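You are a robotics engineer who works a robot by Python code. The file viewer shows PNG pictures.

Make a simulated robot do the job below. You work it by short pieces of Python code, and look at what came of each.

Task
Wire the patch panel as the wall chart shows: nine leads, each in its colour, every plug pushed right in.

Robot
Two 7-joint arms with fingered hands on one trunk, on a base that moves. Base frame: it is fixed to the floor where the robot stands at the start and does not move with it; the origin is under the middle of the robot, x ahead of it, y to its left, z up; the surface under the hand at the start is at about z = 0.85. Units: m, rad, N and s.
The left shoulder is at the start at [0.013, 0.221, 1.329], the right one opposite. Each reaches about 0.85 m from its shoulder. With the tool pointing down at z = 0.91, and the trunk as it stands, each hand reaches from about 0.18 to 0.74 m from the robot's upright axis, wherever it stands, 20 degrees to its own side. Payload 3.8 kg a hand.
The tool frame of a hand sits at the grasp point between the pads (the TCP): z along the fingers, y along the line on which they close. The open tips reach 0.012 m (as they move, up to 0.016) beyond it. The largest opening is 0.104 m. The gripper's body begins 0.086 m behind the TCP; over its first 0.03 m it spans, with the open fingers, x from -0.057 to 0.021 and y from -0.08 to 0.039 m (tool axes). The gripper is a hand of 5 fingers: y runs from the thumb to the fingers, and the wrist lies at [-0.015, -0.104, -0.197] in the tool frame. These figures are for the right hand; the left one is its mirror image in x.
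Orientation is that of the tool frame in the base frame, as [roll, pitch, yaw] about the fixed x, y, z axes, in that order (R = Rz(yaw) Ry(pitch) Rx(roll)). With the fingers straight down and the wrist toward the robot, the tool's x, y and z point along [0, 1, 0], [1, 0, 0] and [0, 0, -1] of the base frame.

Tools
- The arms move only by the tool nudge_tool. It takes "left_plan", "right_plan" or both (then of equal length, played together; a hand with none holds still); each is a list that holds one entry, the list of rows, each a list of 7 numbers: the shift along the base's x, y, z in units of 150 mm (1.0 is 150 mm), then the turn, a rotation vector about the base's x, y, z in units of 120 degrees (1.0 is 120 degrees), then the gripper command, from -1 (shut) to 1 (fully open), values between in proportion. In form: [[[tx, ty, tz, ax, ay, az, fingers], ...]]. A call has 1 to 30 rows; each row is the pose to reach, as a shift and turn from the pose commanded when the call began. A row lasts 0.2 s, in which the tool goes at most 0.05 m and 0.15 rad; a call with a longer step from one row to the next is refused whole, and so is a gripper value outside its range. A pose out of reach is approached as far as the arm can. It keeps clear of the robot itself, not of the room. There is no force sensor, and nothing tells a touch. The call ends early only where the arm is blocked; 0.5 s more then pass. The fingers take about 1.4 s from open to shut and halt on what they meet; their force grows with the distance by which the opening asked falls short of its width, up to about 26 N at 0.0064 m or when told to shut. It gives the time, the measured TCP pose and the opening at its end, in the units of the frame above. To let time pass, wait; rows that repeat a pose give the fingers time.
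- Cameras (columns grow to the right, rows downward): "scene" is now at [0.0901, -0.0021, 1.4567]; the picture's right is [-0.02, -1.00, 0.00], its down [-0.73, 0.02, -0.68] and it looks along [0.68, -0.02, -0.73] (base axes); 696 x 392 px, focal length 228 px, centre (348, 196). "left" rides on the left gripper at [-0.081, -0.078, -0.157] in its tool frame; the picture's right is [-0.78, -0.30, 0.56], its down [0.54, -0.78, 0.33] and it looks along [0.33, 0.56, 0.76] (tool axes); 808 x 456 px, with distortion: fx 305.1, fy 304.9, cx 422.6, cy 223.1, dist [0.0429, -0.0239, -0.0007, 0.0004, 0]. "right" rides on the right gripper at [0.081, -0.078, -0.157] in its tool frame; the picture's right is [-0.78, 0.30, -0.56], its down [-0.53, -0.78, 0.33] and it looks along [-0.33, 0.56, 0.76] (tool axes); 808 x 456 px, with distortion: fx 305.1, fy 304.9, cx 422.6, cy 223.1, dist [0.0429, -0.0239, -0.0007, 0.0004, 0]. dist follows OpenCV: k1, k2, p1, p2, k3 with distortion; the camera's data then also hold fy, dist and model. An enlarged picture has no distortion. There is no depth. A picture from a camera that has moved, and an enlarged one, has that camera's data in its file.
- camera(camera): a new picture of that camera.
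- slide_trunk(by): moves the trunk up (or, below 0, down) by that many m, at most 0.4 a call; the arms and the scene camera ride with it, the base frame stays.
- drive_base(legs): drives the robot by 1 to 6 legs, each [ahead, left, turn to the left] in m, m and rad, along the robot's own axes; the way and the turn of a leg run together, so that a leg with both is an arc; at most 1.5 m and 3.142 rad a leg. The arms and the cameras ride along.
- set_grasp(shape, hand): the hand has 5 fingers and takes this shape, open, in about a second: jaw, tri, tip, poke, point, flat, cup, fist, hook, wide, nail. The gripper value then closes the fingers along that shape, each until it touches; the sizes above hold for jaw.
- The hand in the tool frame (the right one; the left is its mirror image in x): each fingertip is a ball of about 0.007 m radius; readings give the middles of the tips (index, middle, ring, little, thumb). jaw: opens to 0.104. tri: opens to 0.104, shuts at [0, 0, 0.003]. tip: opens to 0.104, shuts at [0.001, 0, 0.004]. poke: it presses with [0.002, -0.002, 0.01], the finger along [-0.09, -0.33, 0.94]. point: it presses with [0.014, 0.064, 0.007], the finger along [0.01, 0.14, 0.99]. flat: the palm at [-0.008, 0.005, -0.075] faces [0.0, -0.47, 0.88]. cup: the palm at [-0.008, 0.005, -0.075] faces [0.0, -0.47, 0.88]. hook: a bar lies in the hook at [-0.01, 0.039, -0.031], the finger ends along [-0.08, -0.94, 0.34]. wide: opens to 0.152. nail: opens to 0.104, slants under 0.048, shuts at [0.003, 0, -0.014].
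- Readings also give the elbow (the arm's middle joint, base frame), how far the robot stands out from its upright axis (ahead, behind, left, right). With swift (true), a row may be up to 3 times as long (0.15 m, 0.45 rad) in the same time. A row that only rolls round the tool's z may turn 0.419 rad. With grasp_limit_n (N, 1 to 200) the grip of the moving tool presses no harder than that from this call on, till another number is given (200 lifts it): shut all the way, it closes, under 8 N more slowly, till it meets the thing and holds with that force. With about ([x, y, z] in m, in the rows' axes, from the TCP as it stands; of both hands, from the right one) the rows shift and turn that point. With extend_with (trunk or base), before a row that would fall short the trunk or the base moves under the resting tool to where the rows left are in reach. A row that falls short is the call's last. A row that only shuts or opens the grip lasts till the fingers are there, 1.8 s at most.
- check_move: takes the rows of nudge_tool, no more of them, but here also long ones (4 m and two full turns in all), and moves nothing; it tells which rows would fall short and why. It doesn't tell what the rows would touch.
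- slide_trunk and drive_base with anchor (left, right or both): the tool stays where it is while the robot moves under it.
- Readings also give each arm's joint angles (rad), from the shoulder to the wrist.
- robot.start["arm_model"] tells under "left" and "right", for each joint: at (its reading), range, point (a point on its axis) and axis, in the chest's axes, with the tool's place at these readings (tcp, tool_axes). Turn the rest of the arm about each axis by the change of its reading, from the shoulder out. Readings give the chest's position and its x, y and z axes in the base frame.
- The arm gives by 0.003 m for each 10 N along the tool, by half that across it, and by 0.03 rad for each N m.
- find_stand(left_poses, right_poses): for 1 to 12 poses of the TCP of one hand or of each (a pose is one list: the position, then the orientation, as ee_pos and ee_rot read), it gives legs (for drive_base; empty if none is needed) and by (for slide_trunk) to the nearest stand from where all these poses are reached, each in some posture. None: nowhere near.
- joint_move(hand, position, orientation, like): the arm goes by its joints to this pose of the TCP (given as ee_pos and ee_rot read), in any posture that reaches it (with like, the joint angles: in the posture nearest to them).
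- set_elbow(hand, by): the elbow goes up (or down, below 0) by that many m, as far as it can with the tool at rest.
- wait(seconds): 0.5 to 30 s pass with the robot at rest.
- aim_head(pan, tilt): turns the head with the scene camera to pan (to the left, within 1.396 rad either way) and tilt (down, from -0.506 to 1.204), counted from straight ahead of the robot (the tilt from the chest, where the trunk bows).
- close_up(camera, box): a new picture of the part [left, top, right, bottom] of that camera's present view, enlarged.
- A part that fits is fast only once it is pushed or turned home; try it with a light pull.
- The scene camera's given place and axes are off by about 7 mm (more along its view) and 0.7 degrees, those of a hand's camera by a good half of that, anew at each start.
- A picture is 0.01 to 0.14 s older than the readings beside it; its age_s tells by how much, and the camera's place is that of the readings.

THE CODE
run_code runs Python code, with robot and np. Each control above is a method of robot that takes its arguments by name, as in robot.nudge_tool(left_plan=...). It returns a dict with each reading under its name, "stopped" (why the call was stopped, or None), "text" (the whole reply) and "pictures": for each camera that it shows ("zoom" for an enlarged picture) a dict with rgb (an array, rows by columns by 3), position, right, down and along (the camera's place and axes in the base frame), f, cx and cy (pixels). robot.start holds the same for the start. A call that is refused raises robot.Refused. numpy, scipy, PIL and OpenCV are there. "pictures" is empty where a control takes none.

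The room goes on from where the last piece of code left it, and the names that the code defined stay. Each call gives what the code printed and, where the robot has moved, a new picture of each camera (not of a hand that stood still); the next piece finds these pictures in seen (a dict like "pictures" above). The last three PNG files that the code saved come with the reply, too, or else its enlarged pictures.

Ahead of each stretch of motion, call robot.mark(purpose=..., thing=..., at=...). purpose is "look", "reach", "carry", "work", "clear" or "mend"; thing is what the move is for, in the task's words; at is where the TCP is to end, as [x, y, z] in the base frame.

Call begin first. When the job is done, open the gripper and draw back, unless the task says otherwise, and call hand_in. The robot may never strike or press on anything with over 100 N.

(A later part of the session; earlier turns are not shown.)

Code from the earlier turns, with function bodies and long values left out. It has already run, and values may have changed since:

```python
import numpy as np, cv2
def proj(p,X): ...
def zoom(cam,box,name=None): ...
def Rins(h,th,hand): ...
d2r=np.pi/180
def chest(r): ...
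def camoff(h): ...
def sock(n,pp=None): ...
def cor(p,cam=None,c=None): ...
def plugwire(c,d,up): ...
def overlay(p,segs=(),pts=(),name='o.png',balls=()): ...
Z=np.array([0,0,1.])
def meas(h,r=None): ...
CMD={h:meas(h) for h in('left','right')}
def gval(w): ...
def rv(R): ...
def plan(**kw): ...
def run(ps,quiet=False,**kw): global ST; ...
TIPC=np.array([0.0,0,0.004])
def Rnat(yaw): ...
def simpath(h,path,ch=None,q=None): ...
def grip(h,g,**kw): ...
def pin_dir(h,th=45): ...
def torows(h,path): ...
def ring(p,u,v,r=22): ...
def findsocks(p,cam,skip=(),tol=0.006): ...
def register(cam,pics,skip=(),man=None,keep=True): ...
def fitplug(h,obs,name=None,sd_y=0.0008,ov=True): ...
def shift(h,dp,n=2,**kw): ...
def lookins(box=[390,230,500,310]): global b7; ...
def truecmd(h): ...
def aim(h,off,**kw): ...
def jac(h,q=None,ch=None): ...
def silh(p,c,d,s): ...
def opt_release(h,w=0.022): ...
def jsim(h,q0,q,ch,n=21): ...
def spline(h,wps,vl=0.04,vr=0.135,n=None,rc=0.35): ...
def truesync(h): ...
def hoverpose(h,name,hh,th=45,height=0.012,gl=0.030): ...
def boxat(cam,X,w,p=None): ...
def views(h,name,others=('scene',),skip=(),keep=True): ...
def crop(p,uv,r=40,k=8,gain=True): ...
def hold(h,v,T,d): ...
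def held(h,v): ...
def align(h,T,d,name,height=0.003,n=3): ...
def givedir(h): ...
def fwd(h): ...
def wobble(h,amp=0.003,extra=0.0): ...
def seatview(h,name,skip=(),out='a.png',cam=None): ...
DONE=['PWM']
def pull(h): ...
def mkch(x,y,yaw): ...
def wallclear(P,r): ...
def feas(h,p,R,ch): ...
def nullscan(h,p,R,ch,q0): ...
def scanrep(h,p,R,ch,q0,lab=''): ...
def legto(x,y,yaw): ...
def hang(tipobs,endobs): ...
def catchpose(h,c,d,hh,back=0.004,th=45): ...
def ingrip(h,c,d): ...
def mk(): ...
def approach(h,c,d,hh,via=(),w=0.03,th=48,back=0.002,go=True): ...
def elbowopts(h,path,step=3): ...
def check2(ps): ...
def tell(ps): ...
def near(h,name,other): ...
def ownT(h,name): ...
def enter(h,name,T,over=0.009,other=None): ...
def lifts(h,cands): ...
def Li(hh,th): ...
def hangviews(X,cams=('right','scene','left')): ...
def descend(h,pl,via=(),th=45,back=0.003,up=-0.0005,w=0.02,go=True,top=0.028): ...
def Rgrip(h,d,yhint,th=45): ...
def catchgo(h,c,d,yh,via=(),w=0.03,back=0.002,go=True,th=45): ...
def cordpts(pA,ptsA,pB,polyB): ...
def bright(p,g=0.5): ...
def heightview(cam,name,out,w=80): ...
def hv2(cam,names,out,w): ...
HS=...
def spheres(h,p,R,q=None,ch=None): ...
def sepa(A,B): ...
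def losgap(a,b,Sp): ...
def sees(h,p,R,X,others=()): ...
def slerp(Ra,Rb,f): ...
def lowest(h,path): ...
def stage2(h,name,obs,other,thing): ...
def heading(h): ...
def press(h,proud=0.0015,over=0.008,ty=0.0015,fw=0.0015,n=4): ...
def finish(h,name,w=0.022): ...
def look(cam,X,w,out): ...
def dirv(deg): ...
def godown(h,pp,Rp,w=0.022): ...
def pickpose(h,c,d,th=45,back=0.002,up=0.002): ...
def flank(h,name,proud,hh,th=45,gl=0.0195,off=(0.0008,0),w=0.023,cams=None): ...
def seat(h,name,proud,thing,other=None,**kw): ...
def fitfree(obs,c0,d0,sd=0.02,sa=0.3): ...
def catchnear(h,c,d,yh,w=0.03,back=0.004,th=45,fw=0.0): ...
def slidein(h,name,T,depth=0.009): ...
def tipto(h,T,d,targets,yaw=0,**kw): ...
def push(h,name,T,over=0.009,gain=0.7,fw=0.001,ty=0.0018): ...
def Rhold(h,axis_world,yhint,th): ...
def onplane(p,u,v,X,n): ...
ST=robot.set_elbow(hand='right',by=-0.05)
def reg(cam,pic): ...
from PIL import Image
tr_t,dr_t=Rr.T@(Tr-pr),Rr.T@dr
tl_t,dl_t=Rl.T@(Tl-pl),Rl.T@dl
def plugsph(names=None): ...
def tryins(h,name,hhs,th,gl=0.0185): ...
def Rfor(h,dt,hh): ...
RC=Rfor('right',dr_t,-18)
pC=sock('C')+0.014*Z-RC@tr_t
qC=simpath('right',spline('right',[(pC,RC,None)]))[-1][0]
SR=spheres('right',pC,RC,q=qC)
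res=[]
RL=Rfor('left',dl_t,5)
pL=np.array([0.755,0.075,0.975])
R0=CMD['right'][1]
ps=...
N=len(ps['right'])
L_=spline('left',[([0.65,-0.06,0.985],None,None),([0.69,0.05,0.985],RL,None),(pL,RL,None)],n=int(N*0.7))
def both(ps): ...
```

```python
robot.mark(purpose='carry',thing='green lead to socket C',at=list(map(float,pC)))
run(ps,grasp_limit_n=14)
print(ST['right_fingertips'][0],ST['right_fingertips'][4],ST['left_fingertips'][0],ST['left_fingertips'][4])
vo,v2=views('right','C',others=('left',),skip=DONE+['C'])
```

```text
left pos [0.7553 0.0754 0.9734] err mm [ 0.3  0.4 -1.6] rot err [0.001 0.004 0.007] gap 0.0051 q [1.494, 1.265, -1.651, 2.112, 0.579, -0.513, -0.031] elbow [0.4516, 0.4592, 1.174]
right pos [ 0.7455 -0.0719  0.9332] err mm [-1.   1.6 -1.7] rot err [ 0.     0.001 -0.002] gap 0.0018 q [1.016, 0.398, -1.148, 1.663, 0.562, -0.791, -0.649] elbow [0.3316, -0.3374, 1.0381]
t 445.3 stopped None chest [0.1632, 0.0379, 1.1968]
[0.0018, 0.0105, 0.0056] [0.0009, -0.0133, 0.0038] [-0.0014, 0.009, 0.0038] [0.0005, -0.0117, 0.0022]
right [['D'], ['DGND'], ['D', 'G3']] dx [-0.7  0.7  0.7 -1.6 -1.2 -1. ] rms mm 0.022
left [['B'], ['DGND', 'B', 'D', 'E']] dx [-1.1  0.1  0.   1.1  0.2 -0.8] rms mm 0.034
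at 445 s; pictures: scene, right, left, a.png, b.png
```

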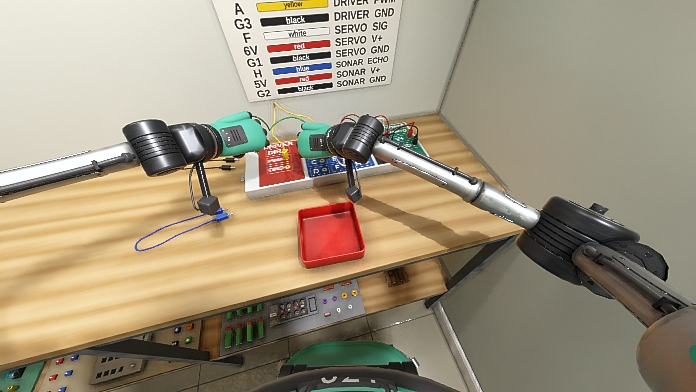

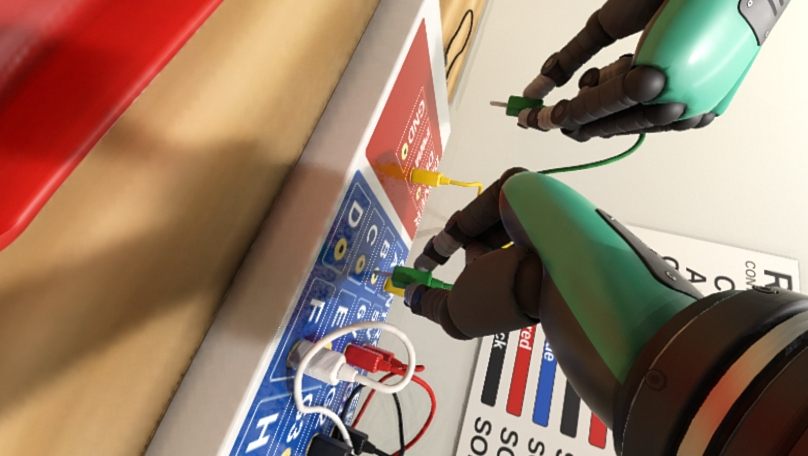

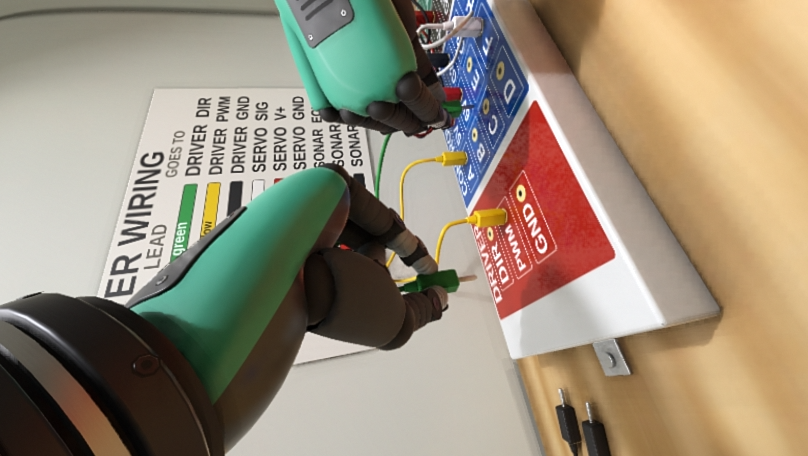

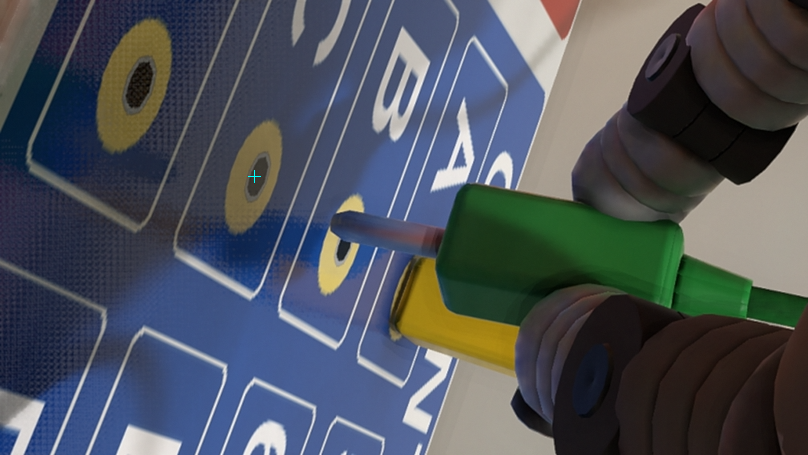

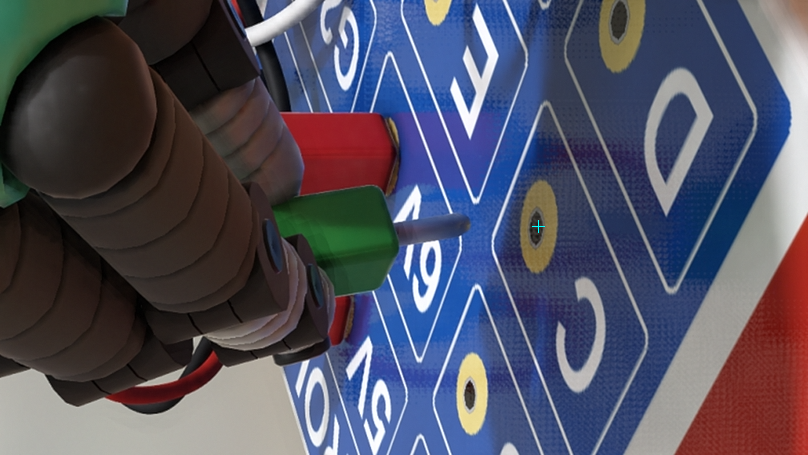

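```python
obs=[(vo,0,(331,225)),(vo,None,(430,241)),(vo,0.048,(750,298)),(v2,0,(471,223)),(v2,None,(400,233))]
T,d,vo,v2=stage2('right','C',obs,'left','green plug into C')
```

```text
tip [ 0.7499 -0.079   0.896 ] dir [-0.024  -0.109  -0.9937] tilt deg 6.4 | tool tip [ 0.025  -0.004   0.0285] dir [ 0.7672 -0.0743  0.6371] grip from tip 0.0335 off 0.0001 -0.0032 res [-0.5 -0.8 -0.2 -0.4 -0.  -0.9  0.4 -0.4 -1.9  0.1 -0.8 -0.3]
offset mm [ 1.06 -2.51 10.22]
lag [ 0.0005 -0.0021  0.0016]
left pos [0.7552 0.0754 0.9733] err mm [ 0.2  0.4 -1.7] rot err [0.001 0.004 0.007] gap 0.0051 q [1.494, 1.265, -1.651, 2.112, 0.579, -0.513, -0.031] elbow [0.4516, 0.4592, 1.174]
right pos [ 0.7438 -0.0724  0.9264] err mm [ 0.3  1.1 -0. ] rot err [-0.    -0.002 -0.004] gap 0.0018 q [0.956, 0.431, -1.119, 1.676, 0.571, -0.681, -0.627] elbow [0.3178, -0.3463, 1.0246]
t 446.1 stopped None chest [0.1631, 0.0378, 1.1968]
right [['B', 'D'], [], ['B', 'D']] dx [ 0.8  1.2  0.6  2.1  1.  -0.7] rms mm 0.059
left [['B'], ['DGND', 'B', 'D', 'E']] dx [-1.2 -0.1 -0.1  1.5  0.1 -1. ] rms mm 0.041
offset [-0.74  1.62  5.09] dir [-0.0003 -0.002  -1.    ]
at 446 s; pictures: scene, right, a.png, b.png
```

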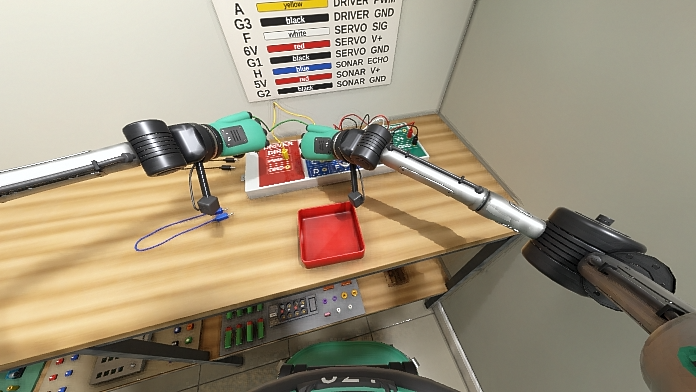

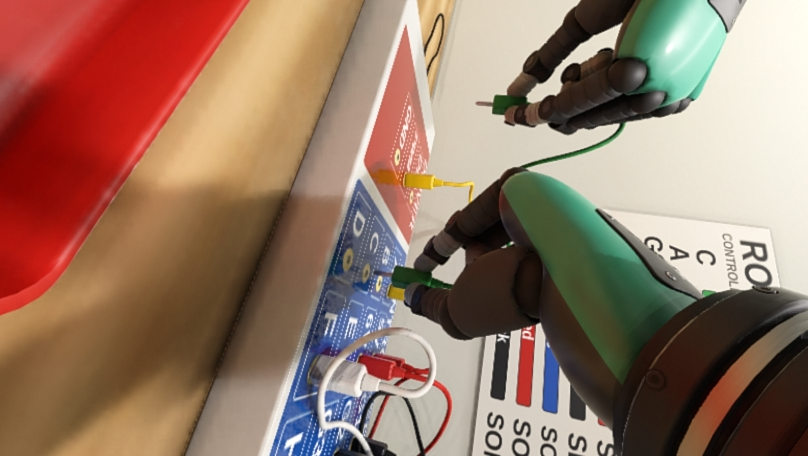

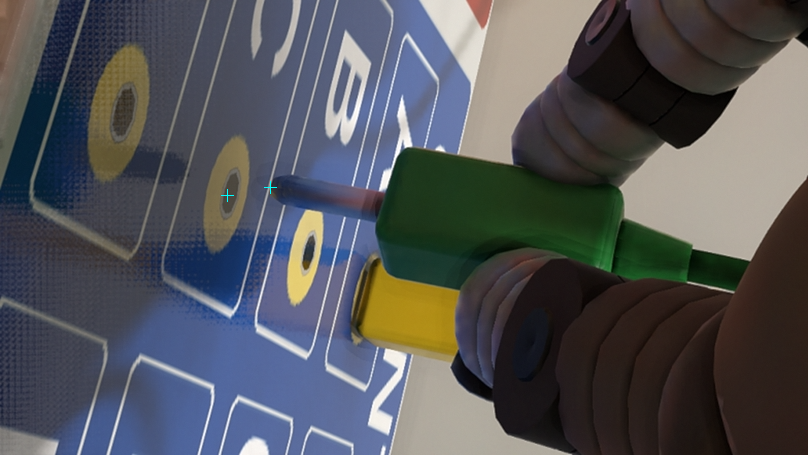

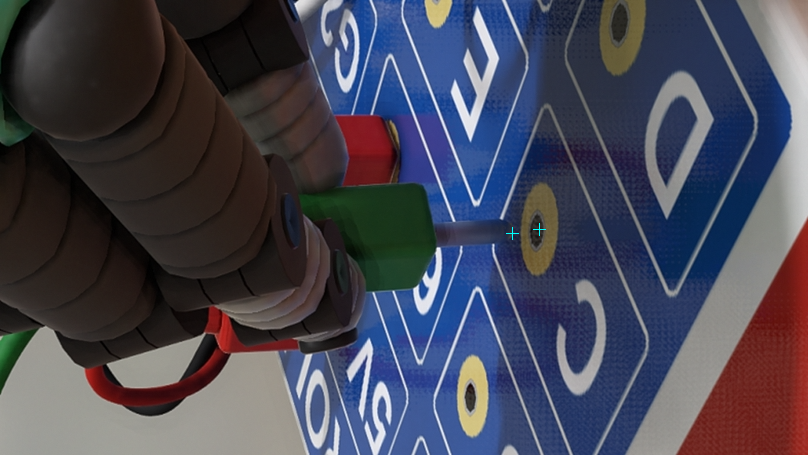

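```python
T2,d2=fitplug('right',[(vo,0,(271,187)),(vo,None,(370,205)),(vo,0.048,(690,267)),(v2,0,(511,231)),(v2,None,(440,235))],name='C',ov=False)
T=(T+T2)/2;print((T-sock('C'))*1e3)
va,vb=slidein('right','C',T,0.009)
```

```text
tip [ 0.7477 -0.0748  0.8912] dir [-0.019   0.0089 -0.9998] tilt deg 1.2 | tool tip [ 0.0241 -0.0036  0.0257] dir [ 0.7821 -0.0719  0.619 ] grip from tip 0.0310 off 0.0000 -0.0023 res [ 0.6 -0.1 -0.4  0.3  0.1  0.7  0.5 -0.5 -1.8  0.  -0.6 -0.4]
offset mm [-1.09  1.67  5.4 ]
[-0.9155  1.6445  5.2455]
[0.0008, 0.0101, 0.005] [0.0005, -0.0109, 0.0033]
right [['D'], [], ['D']] dx [ 0.1  0.9 -0.1 -0.6  0.1 -0.1] rms mm 0.079
left [[], ['B', 'D', 'E'], ['DGND', 'B', 'D']] dx [-1.1 -0.   0.   0.9  0.2 -1.2] rms mm 0.046
virtual tip [-0.2 -0.3 -7.9]
at 449 s; pictures: scene, right, a.png, b.png
```

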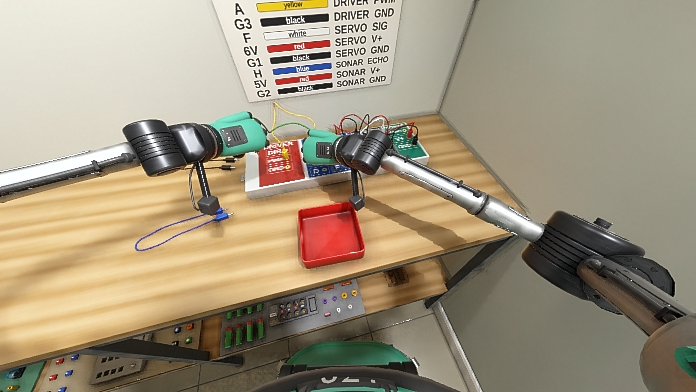

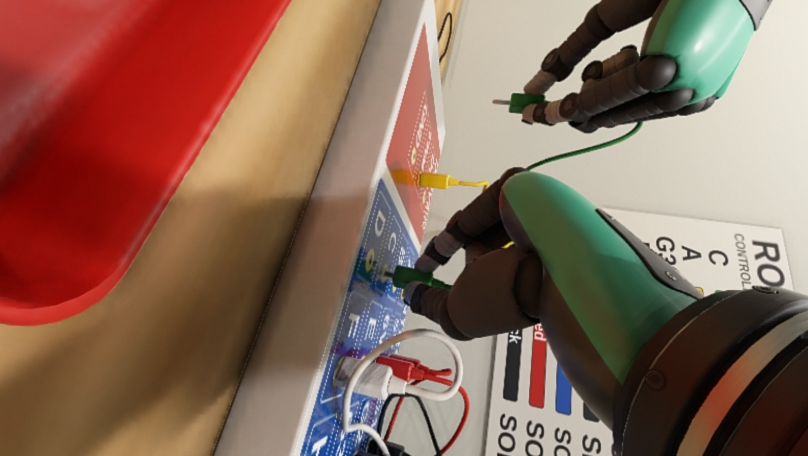

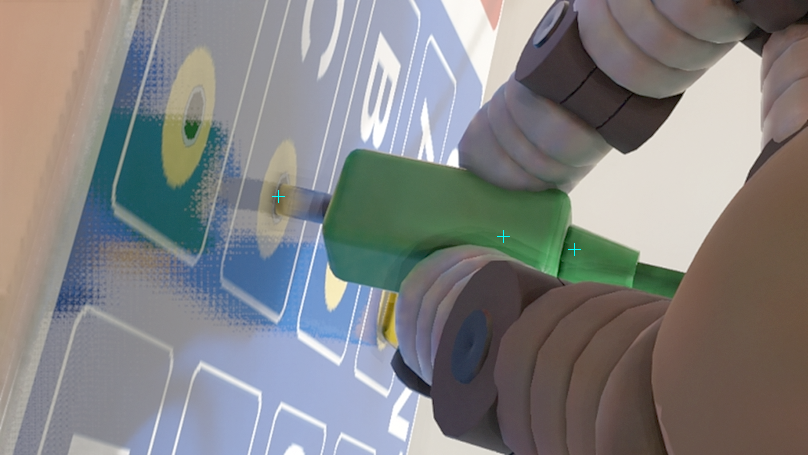

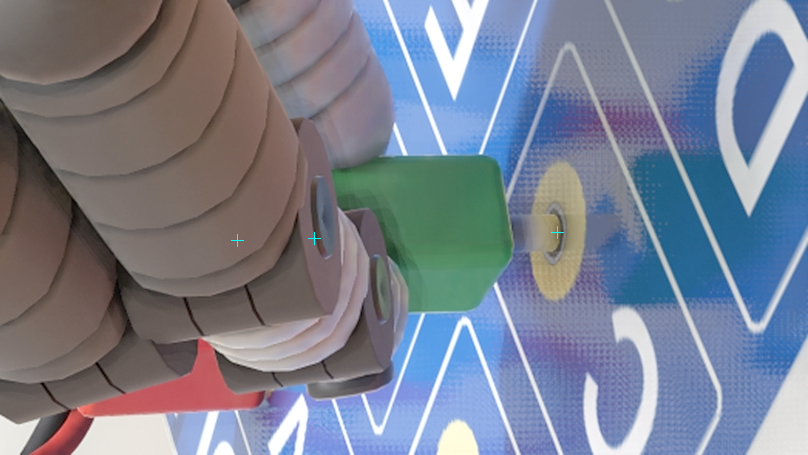

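```python
robot.mark(purpose='work',thing='green plug into C',at=list(map(float,sock('C')+0.027*Z)))
grip('right',gval(0.022),quiet=True)
va,vb=flank('right','C',0.0073,-18,th=47)
```

```text
every row is in reach
right 2 rows | sim err 0.000 clear 0.068 at 0 [ 0.3222 -0.3403  1.0275] end q [ 1.02  0.4  -1.15  1.61  0.66 -0.75 -0.67] elbow [ 0.3302 -0.338   1.0346]
left pos [0.7553 0.0754 0.9733] err mm [ 0.3  0.4 -1.7] rot err [0.001 0.004 0.007] gap 0.0051 q [1.494, 1.265, -1.651, 2.112, 0.579, -0.513, -0.031] elbow [0.4516, 0.4592, 1.174]
right pos [ 0.7459 -0.077   0.9177] err mm [-0.9 -1.2  2.3] rot err [ 0.003 -0.008 -0.006] gap 0.0234 q [1.011, 0.407, -1.147, 1.625, 0.646, -0.75, -0.663] elbow [0.3295, -0.3405, 1.033]
t 452.0 stopped None chest [0.1631, 0.0379, 1.1968]
right [['D'], [], ['D', 'G3']] dx [-0.3  0.  -0.4 -0.1 -0.3 -0.5] rms mm 0.031
left [[], ['B', 'D', 'E'], ['DGND', 'B', 'D']] dx [-1.1  0.2  0.1  1.3  0.2 -1.2] rms mm 0.035
plug centre from pinch: ahead -0.4, to index 2.3, below 8.9 mm
at 452 s; pictures: scene, right, a.png, b.png
```

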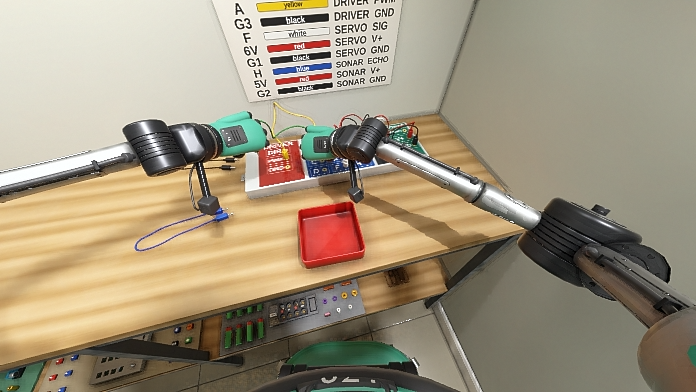

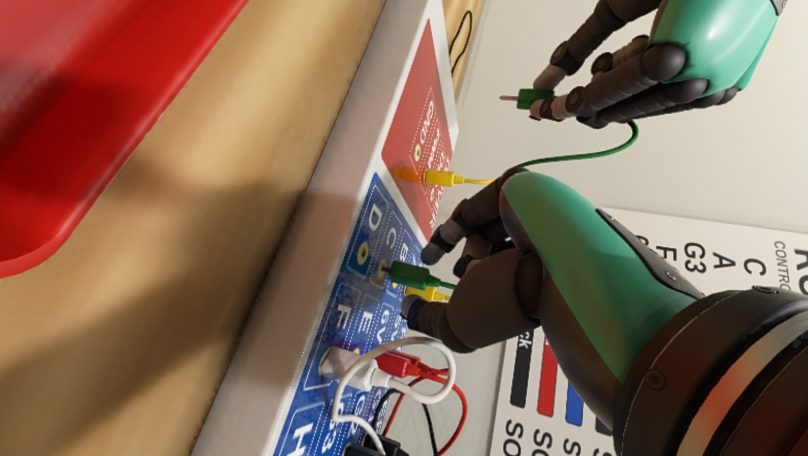

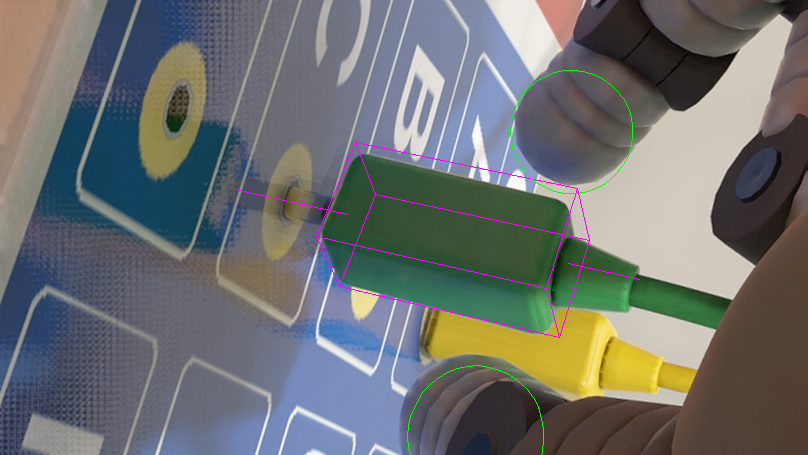

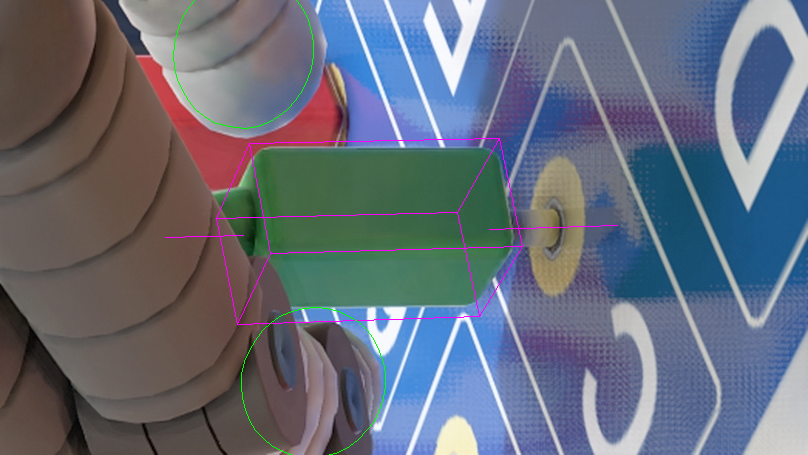

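```python
truesync('right');p0,R0=CMD['right']
run({'right':[(p0-0.0022*Z+0.0013*R0[:,1],R0,gval(0.016))]},quiet=True)
ingrip('right',sock('C')+0.0198*Z,-Z)
va,vb=seat('right','C',0.007,'green plug into C',fw=0.001)
```

```text
plug centre from pinch: ahead 0.6, to index -2.3, below 6.3 mm
[0.0018, 0.0106, 0.002] [-0.0008, -0.0103, 0.0018]
left pos [0.7549 0.0748 0.9728] err mm [-0.1 -0.2 -2.2] rot err [0.001 0.004 0.007] gap 0.0051 q [1.494, 1.265, -1.651, 2.112, 0.578, -0.513, -0.03] elbow [0.4516, 0.4592, 1.174]
right pos [ 0.7478 -0.0763  0.9034] err mm [1.  1.5 7. ] rot err [ 0.007 -0.018 -0.002] gap 0.0138 q [0.986, 0.401, -1.154, 1.6, 0.623, -0.709, -0.67] elbow [0.3242, -0.335, 1.0253]
t 455.0 stopped None chest [0.1618, 0.0379, 1.198]
[0.0031, 0.01, 0.002] [-0.0017, -0.0084, 0.001]
right [['D'], [], ['D']] dx [ 0.6  1.  -0.  -0.6  0.4 -0.1] rms mm 0.009
left [[], ['B', 'D', 'E'], ['DGND', 'B', 'D']] dx [-0.5 -1.3  0.6  1.6 -0.5  0.2] rms mm 0.03
at 455 s; pictures: scene, right, a.png, b.png
```

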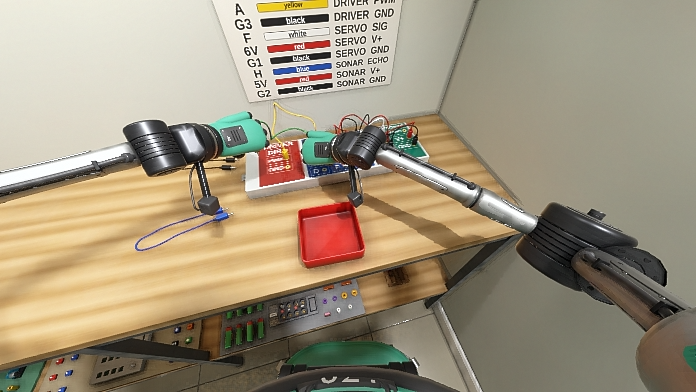

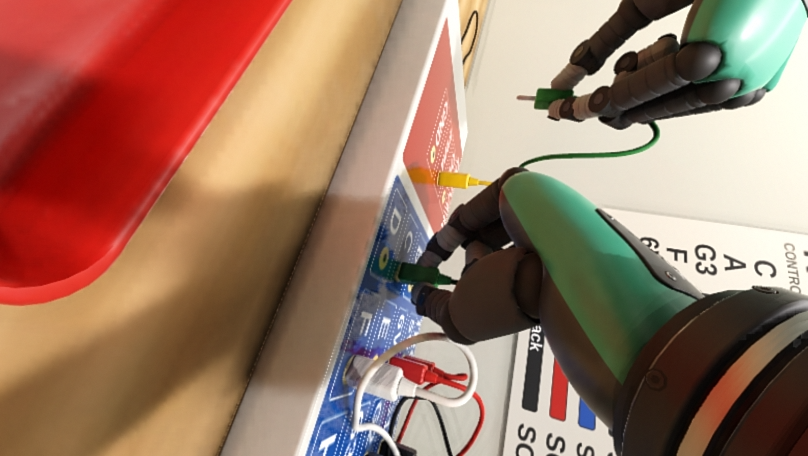

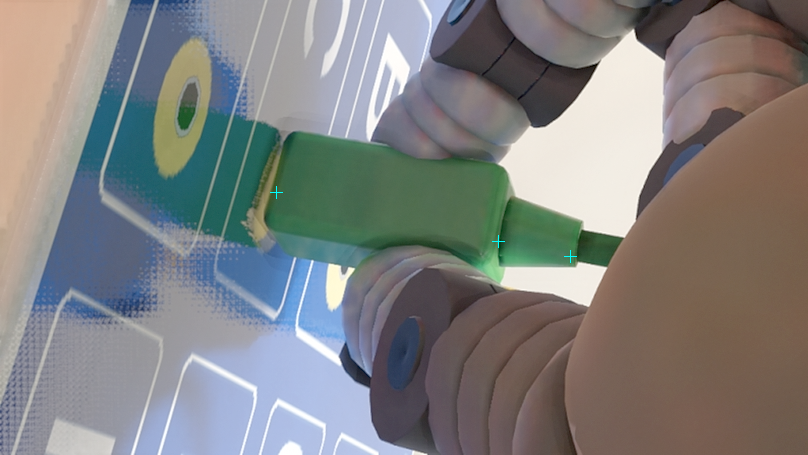

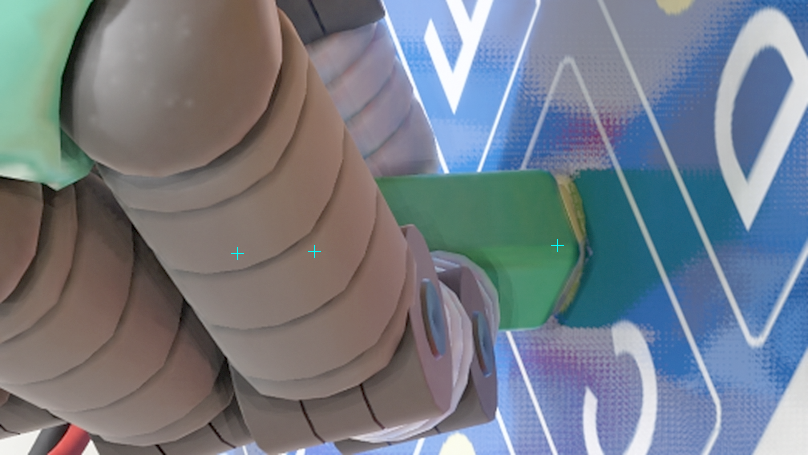

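```python
CMD['right']=(CMD['right'][0],CMD['right'][1])
c0=CMD['right'][0]-0.003*givedir('right')-0.001*CMD['right'][1][:,1];R_=CMD['right'][1]
run({'right':[(c0+0.002*np.array([np.cos(a_),np.sin(a_),0]),R_,-1) for a_ in np.linspace(-np.pi/2,1.5*np.pi,5,endpoint=False)]+[(c0,R_,-1)]})
print(ST['right_fingertips'][0],ST['right_fingertips'][4])
va=heightview('right','C','a.png',135);vb=heightview('left','C','b.png',90)
```

```text
left pos [0.7534 0.0754 0.9749] err mm [-1.6  0.4 -0.1] rot err [0.    0.    0.007] gap 0.0051 q [1.494, 1.265, -1.651, 2.112, 0.579, -0.513, -0.031] elbow [0.4516, 0.4592, 1.174]
right pos [ 0.7454 -0.0784  0.9019] err mm [-0.5  1.   8.5] rot err [ 0.009 -0.02  -0.005] gap 0.0115 q [0.979, 0.407, -1.154, 1.602, 0.62, -0.702, -0.67] elbow [0.3232, -0.3379, 1.0289]
t 456.5 stopped None chest [0.1618, 0.0371, 1.197]
[0.0002, 0.0103, 0.0028] [-0.004, -0.0081, 0.0006]
right [[], [], []] dx [0. 0. 0. 0. 0. 0.] rms mm None
left [[], ['B', 'D', 'E'], ['DGND', 'B', 'D']] dx [-0.2 -0.9  1.   1.4  0.   0. ] rms mm 0.026
at 457 s; pictures: scene, a.png, b.png
```

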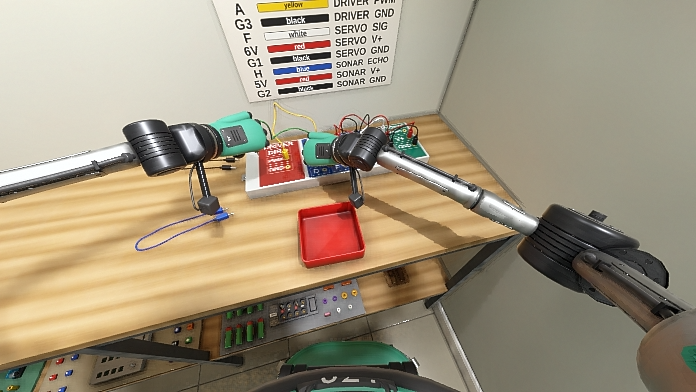

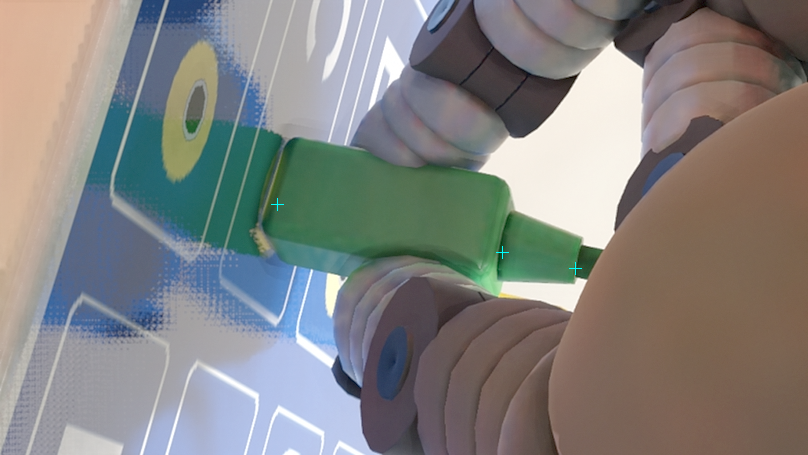

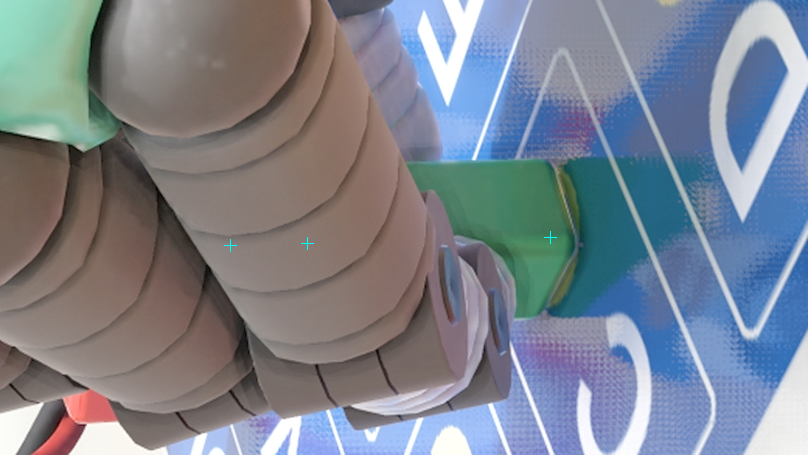

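```python
full=robot.camera(camera='right')['pictures']['right']
z1=zoom('right',boxat('right',sock('C')+0.015*Z,135,full))
print(proj(cor(z1,'right'),sock('D')))
q=register('right',[z1],skip=DONE+['C'],man={'D':(191,111)},keep=False)[0]
yy=meas('right')[1][:,1]
overlay(crop(bright(q,.6),proj(q,sock('C')+0.016*Z),r=200,k=2),plugwire(sock('C')+0.013*Z,-Z,yy),name='a.png')
vb=heightview('left','C','b.png',50);overlay(bright(vb,.6),plugwire(sock('C')+0.013*Z,-Z,yy),name='b.png')
vc=heightview('left','PWM','c.png',70)
```

```text
[190.2398 116.7716]
right [['D']] dx [-0.1  0.5 -0.1 -0.3 -0.  -0. ] rms mm 0.003
left [[], ['B', 'D', 'E'], ['DGND', 'B', 'D']] dx [-0.2 -0.9  1.   1.3  0.   0.1] rms mm 0.028
left [[], ['B', 'D', 'E'], ['DGND', 'B', 'D']] dx [-0.2 -0.9  1.   1.4  0.   0.1] rms mm 0.028
at 457 s; pictures: a.png, b.png, c.png
```

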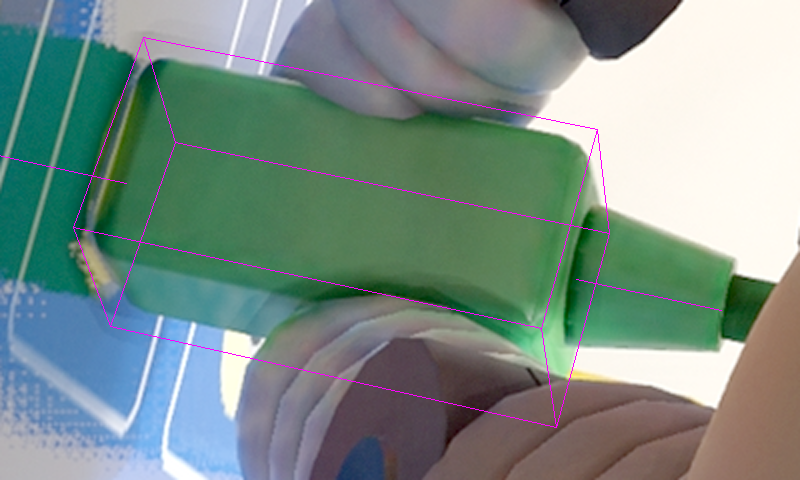

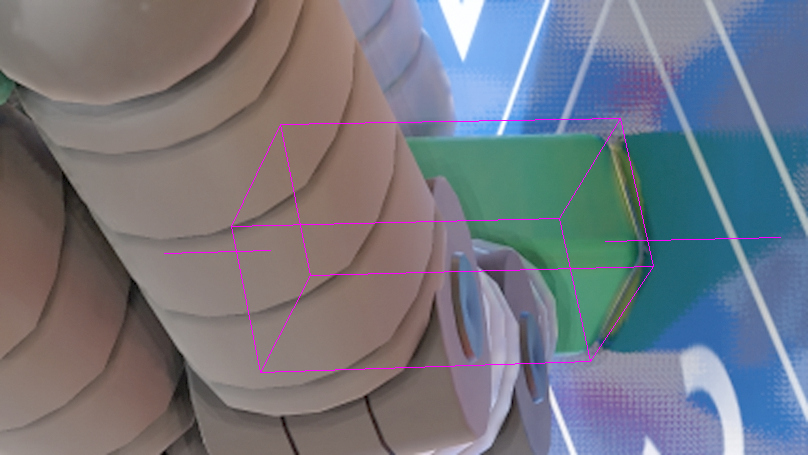

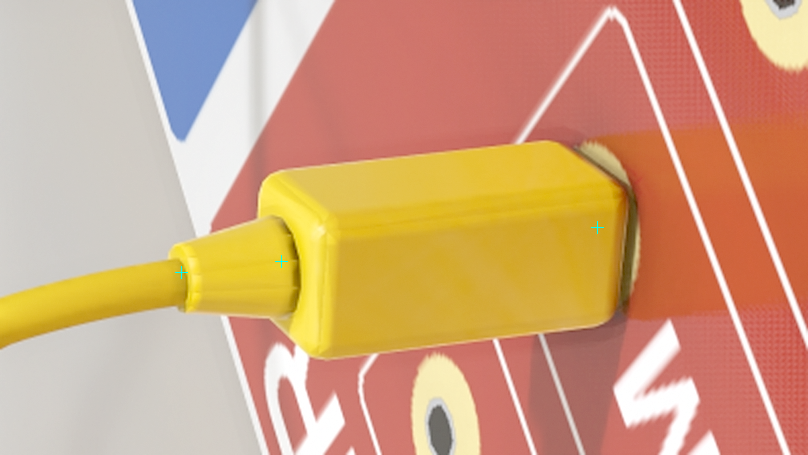

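```python
pull('right');print(ST['right_fingertips'][0],ST['right_fingertips'][4])
va=heightview('right','C','a.png',135)
vb=heightview('left','C','b.png',50);overlay(bright(vb,.6),plugwire(sock('C')+0.013*Z,-Z,yy),name='b.png')
```

```text
left pos [0.7549 0.0759 0.9733] err mm [-0.1  0.9 -1.7] rot err [0.003 0.003 0.006] gap 0.0051 q [1.496, 1.267, -1.651, 2.114, 0.579, -0.513, -0.031] elbow [0.4516, 0.4592, 1.174]
right pos [ 0.7479 -0.0784  0.9081] err mm [ 2.3  0.1 -0.1] rot err [ 0.001 -0.004 -0.005] gap 0.0103 q [0.997, 0.408, -1.15, 1.614, 0.637, -0.733, -0.668] elbow [0.3266, -0.3398, 1.0296]
t 458.2 stopped None chest [0.1644, 0.037, 1.1978]
[0.0015, 0.0109, 0.0036] [0.0004, -0.0093, 0.0013]
right [['D'], [], ['D']] dx [-1.2  1.  -0.2 -0.7 -0.8 -0. ] rms mm 0.068
left [[], ['B', 'D', 'E'], ['DGND', 'B', 'D']] dx [-0.4  1.9  0.9  1.1  0.7  1.1] rms mm 0.035
at 458 s; pictures: scene, right, a.png, b.png
```

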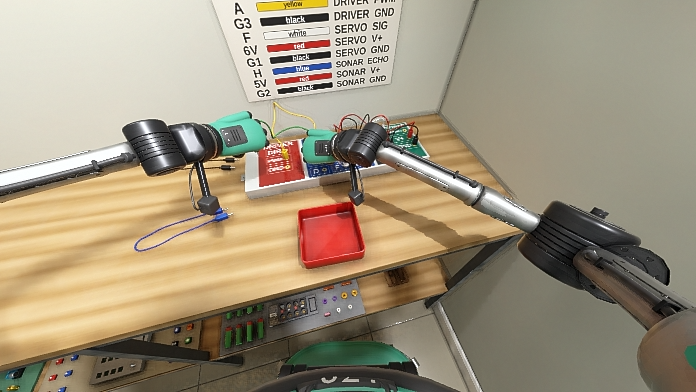

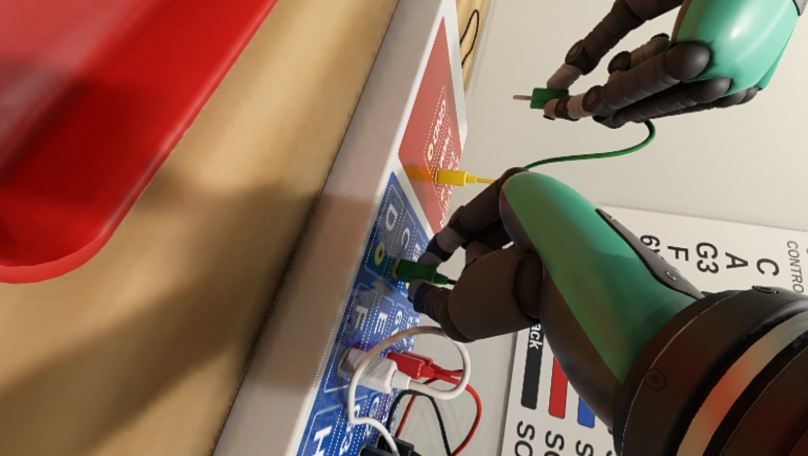

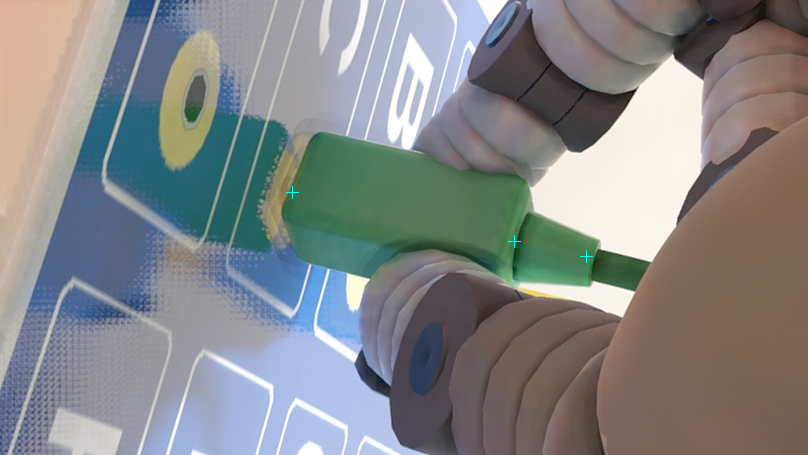

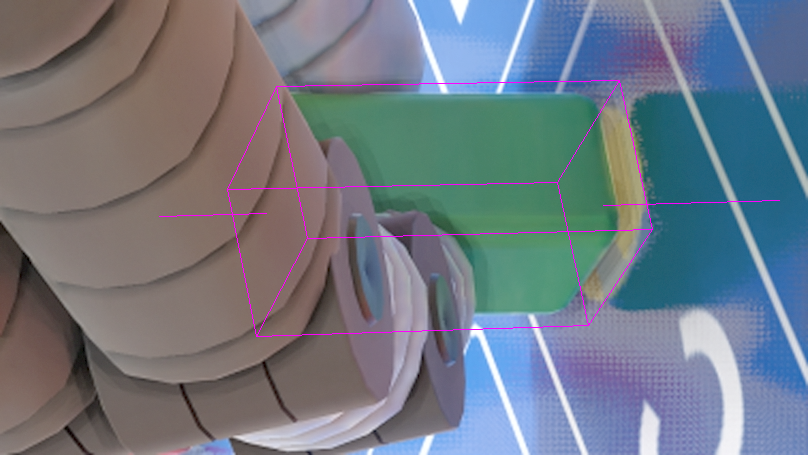

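```python
ingrip('right',sock('C')+0.0145*Z,-Z)
robot.mark(purpose='mend',thing='green plug in C, freed by the pull',at=list(map(float,meas('right')[0]+0.017*Z)))
truesync('right');p0,R0=CMD['right']
run({'right':[(p0+dz*Z+f*np.array([0.001,0,0]),R0,-1) for dz,f in((0.005,.5),(0.012,1),(0.017,1))]})
print(ST['right_fingertips'][0],ST['right_fingertips'][4])
vo,v2=views('right','C',others=('left',),skip=DONE+['C'])
```

```text
plug centre from pinch: ahead -0.9, to index 1.3, below 5.4 mm
left pos [0.7551 0.0763 0.9733] err mm [ 0.1  1.3 -1.7] rot err [0.003 0.003 0.006] gap 0.0051 q [1.492, 1.265, -1.651, 2.112, 0.576, -0.513, -0.03] elbow [0.4516, 0.4592, 1.174]
right pos [ 0.7474 -0.0759  0.9304] err mm [0.8 2.7 5.5] rot err [ 0.006 -0.008 -0.006] gap 0.0087 q [1.04, 0.414, -1.155, 1.637, 0.663, -0.761, -0.649] elbow [0.3313, -0.3401, 1.0435]
t 459.2 stopped None chest [0.1627, 0.0379, 1.1983]
[0.0038, 0.0062, 0.0027] [0.0032, -0.0037, 0.0011]
right [['D'], ['DGND'], ['D', 'G3']] dx [ 0.3  1.4 -0.  -2.   0.7  1.3] rms mm 0.021
left [['B'], ['DGND', 'B', 'D', 'E']] dx [-0.2  0.6 -0.8  0.2 -0.1 -0.6] rms mm 0.02
at 459 s; pictures: scene, right, a.png, b.png
```

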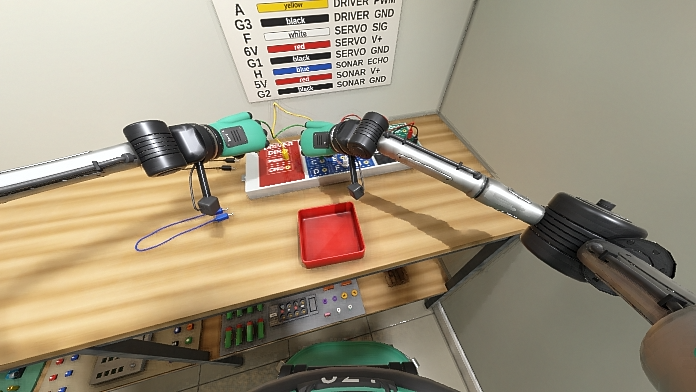

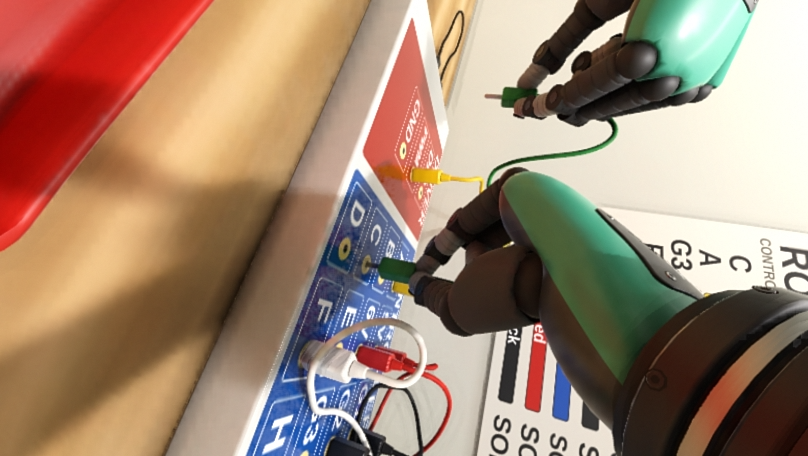

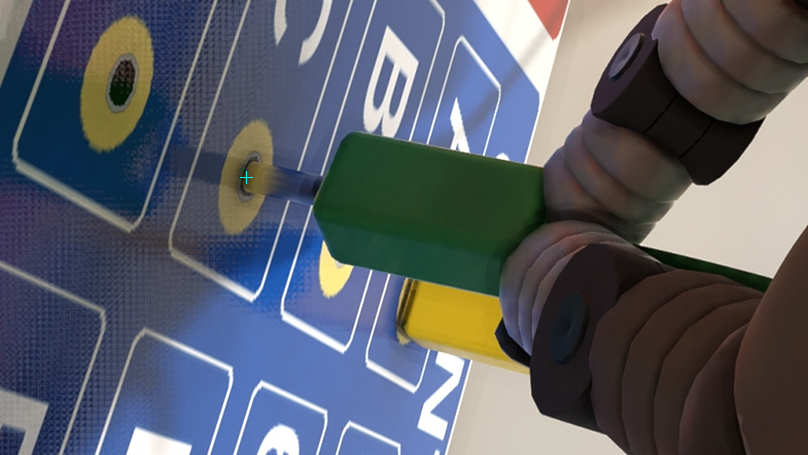

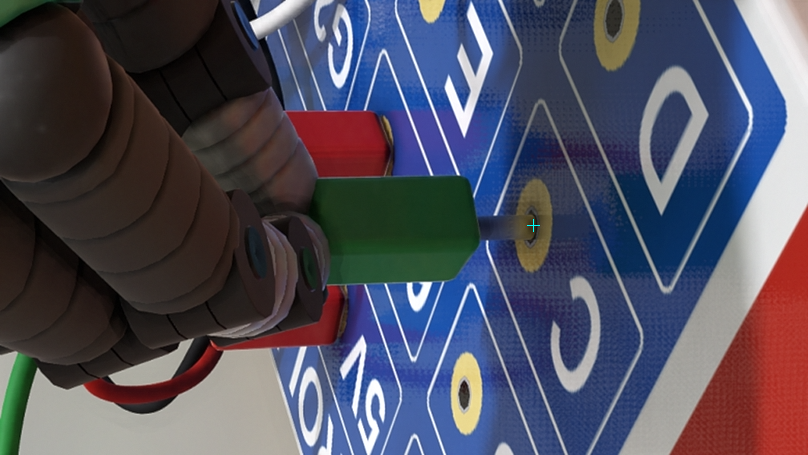

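```python
robot.mark(purpose='mend',thing='green plug in C',at=list(map(float,sock('C')+0.03*Z)))
grip('right',gval(0.022),quiet=True)
va,vb=flank('right','C',0.009,-18,th=47,gl=0.0175,off=(0.0005,0.0))
```

```text
every row is in reach
right 2 rows | sim err 0.000 clear 0.077 at 1 [ 0.3306 -0.3392  1.038 ] end q [ 1.03  0.41 -1.17  1.61  0.66 -0.74 -0.66] elbow [ 0.3306 -0.3392  1.038 ]
left pos [0.7552 0.0761 0.9732] err mm [ 0.2  1.1 -1.8] rot err [0.003 0.003 0.006] gap 0.0051 q [1.492, 1.265, -1.651, 2.112, 0.576, -0.513, -0.03] elbow [0.4516, 0.4592, 1.174]
right pos [ 0.748  -0.0767  0.9138] err mm [ 1.5 -1.  -1.3] rot err [ 0.005 -0.006 -0.004] gap 0.022 q [1.021, 0.405, -1.166, 1.613, 0.646, -0.737, -0.653] elbow [0.3294, -0.3416, 1.0376]
t 462.3 stopped None chest [0.1629, 0.0378, 1.1982]
right [['D'], [], ['D']] dx [-0.   1.1 -0.1 -0.7 -0.  -0.1] rms mm 0.03
left [[], ['B', 'D', 'E'], ['DGND', 'B', 'D']] dx [-0.2  0.4 -0.7  0.3  0.  -0.5] rms mm 0.024
plug centre from pinch: ahead -2.0, to index 1.1, below 3.4 mm
at 462 s; pictures: scene, right, a.png, b.png
```

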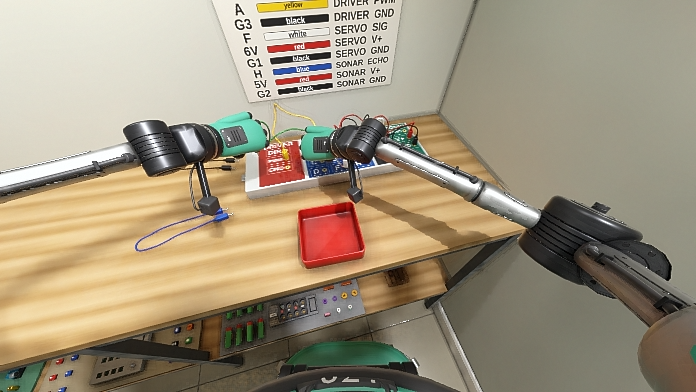

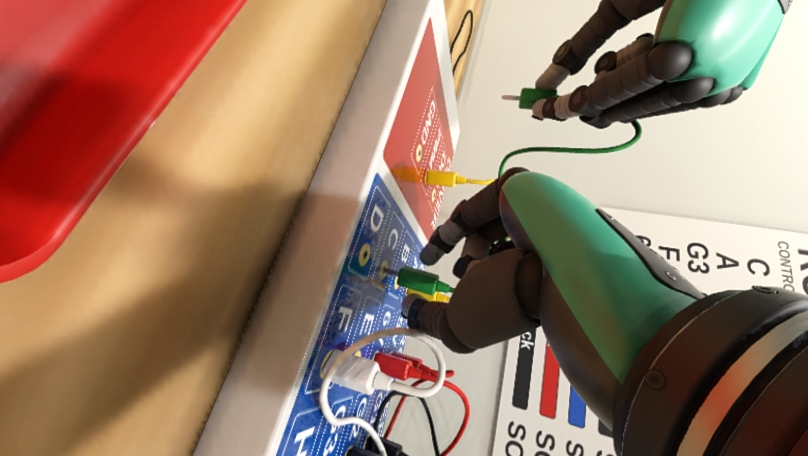

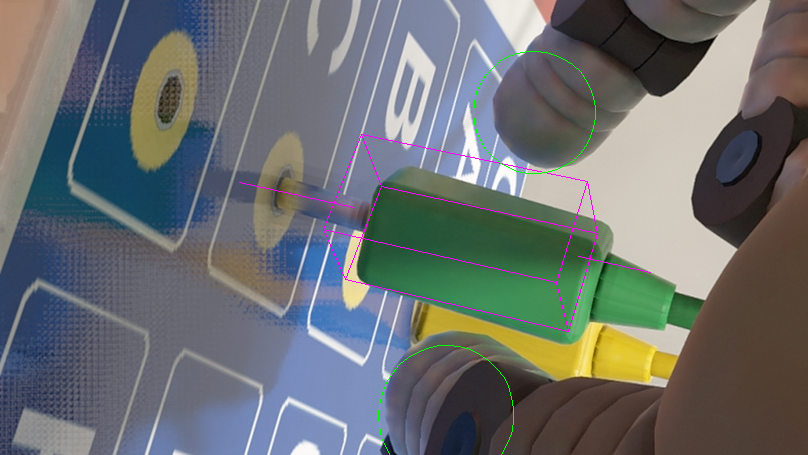

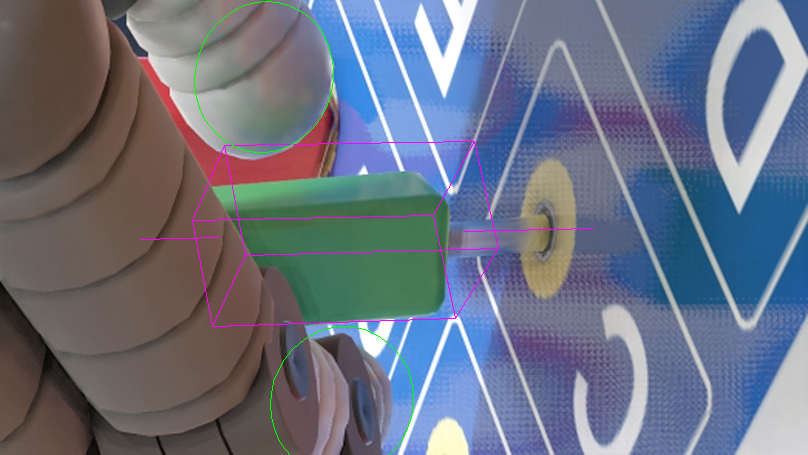

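```python
c,d=fitfree([(va,0.014,(366,215)),(va,0.048,(672,307)),(va,0.0025,(281,191)),(vb,0.014,(441,241)),(vb,0.0025,(546,231))],sock('C')+0.025*Z,-Z)
print((c+0.027*d-sock('C'))*1e3)
ims=[]
for k,yw in enumerate((-50,-60,20)):
    yy=np.array([-np.sin(yw*d2r),np.cos(yw*d2r),0])
    overlay(bright(va,.6),plugwire(c,d,yy),name='t1.png');overlay(bright(vb,.6),plugwire(c,d,yy),name='t2.png')
    a_=Image.open('t1.png').crop((230,100,730,400));b_=Image.open('t2.png').crop((130,100,630,400))
    im=Image.new('RGB',(1000,300));im.paste(a_,(0,0));im.paste(b_,(500,0));im.save('abc'[k]+'.png')
```

```text
res [ 2.8  1.2 -1.1 -0.5 -1.  -0.3 -0.5 -0.6  1.3  0.4  0.1 -0.1 -0.  -0.2  0.3] [ 0.7513 -0.0778  0.9099] [-0.0906  0.0574 -0.9942]
[ 0.0173  0.2429 -2.7418]
at 462 s; pictures: t1.png, t2.png, c.png
```

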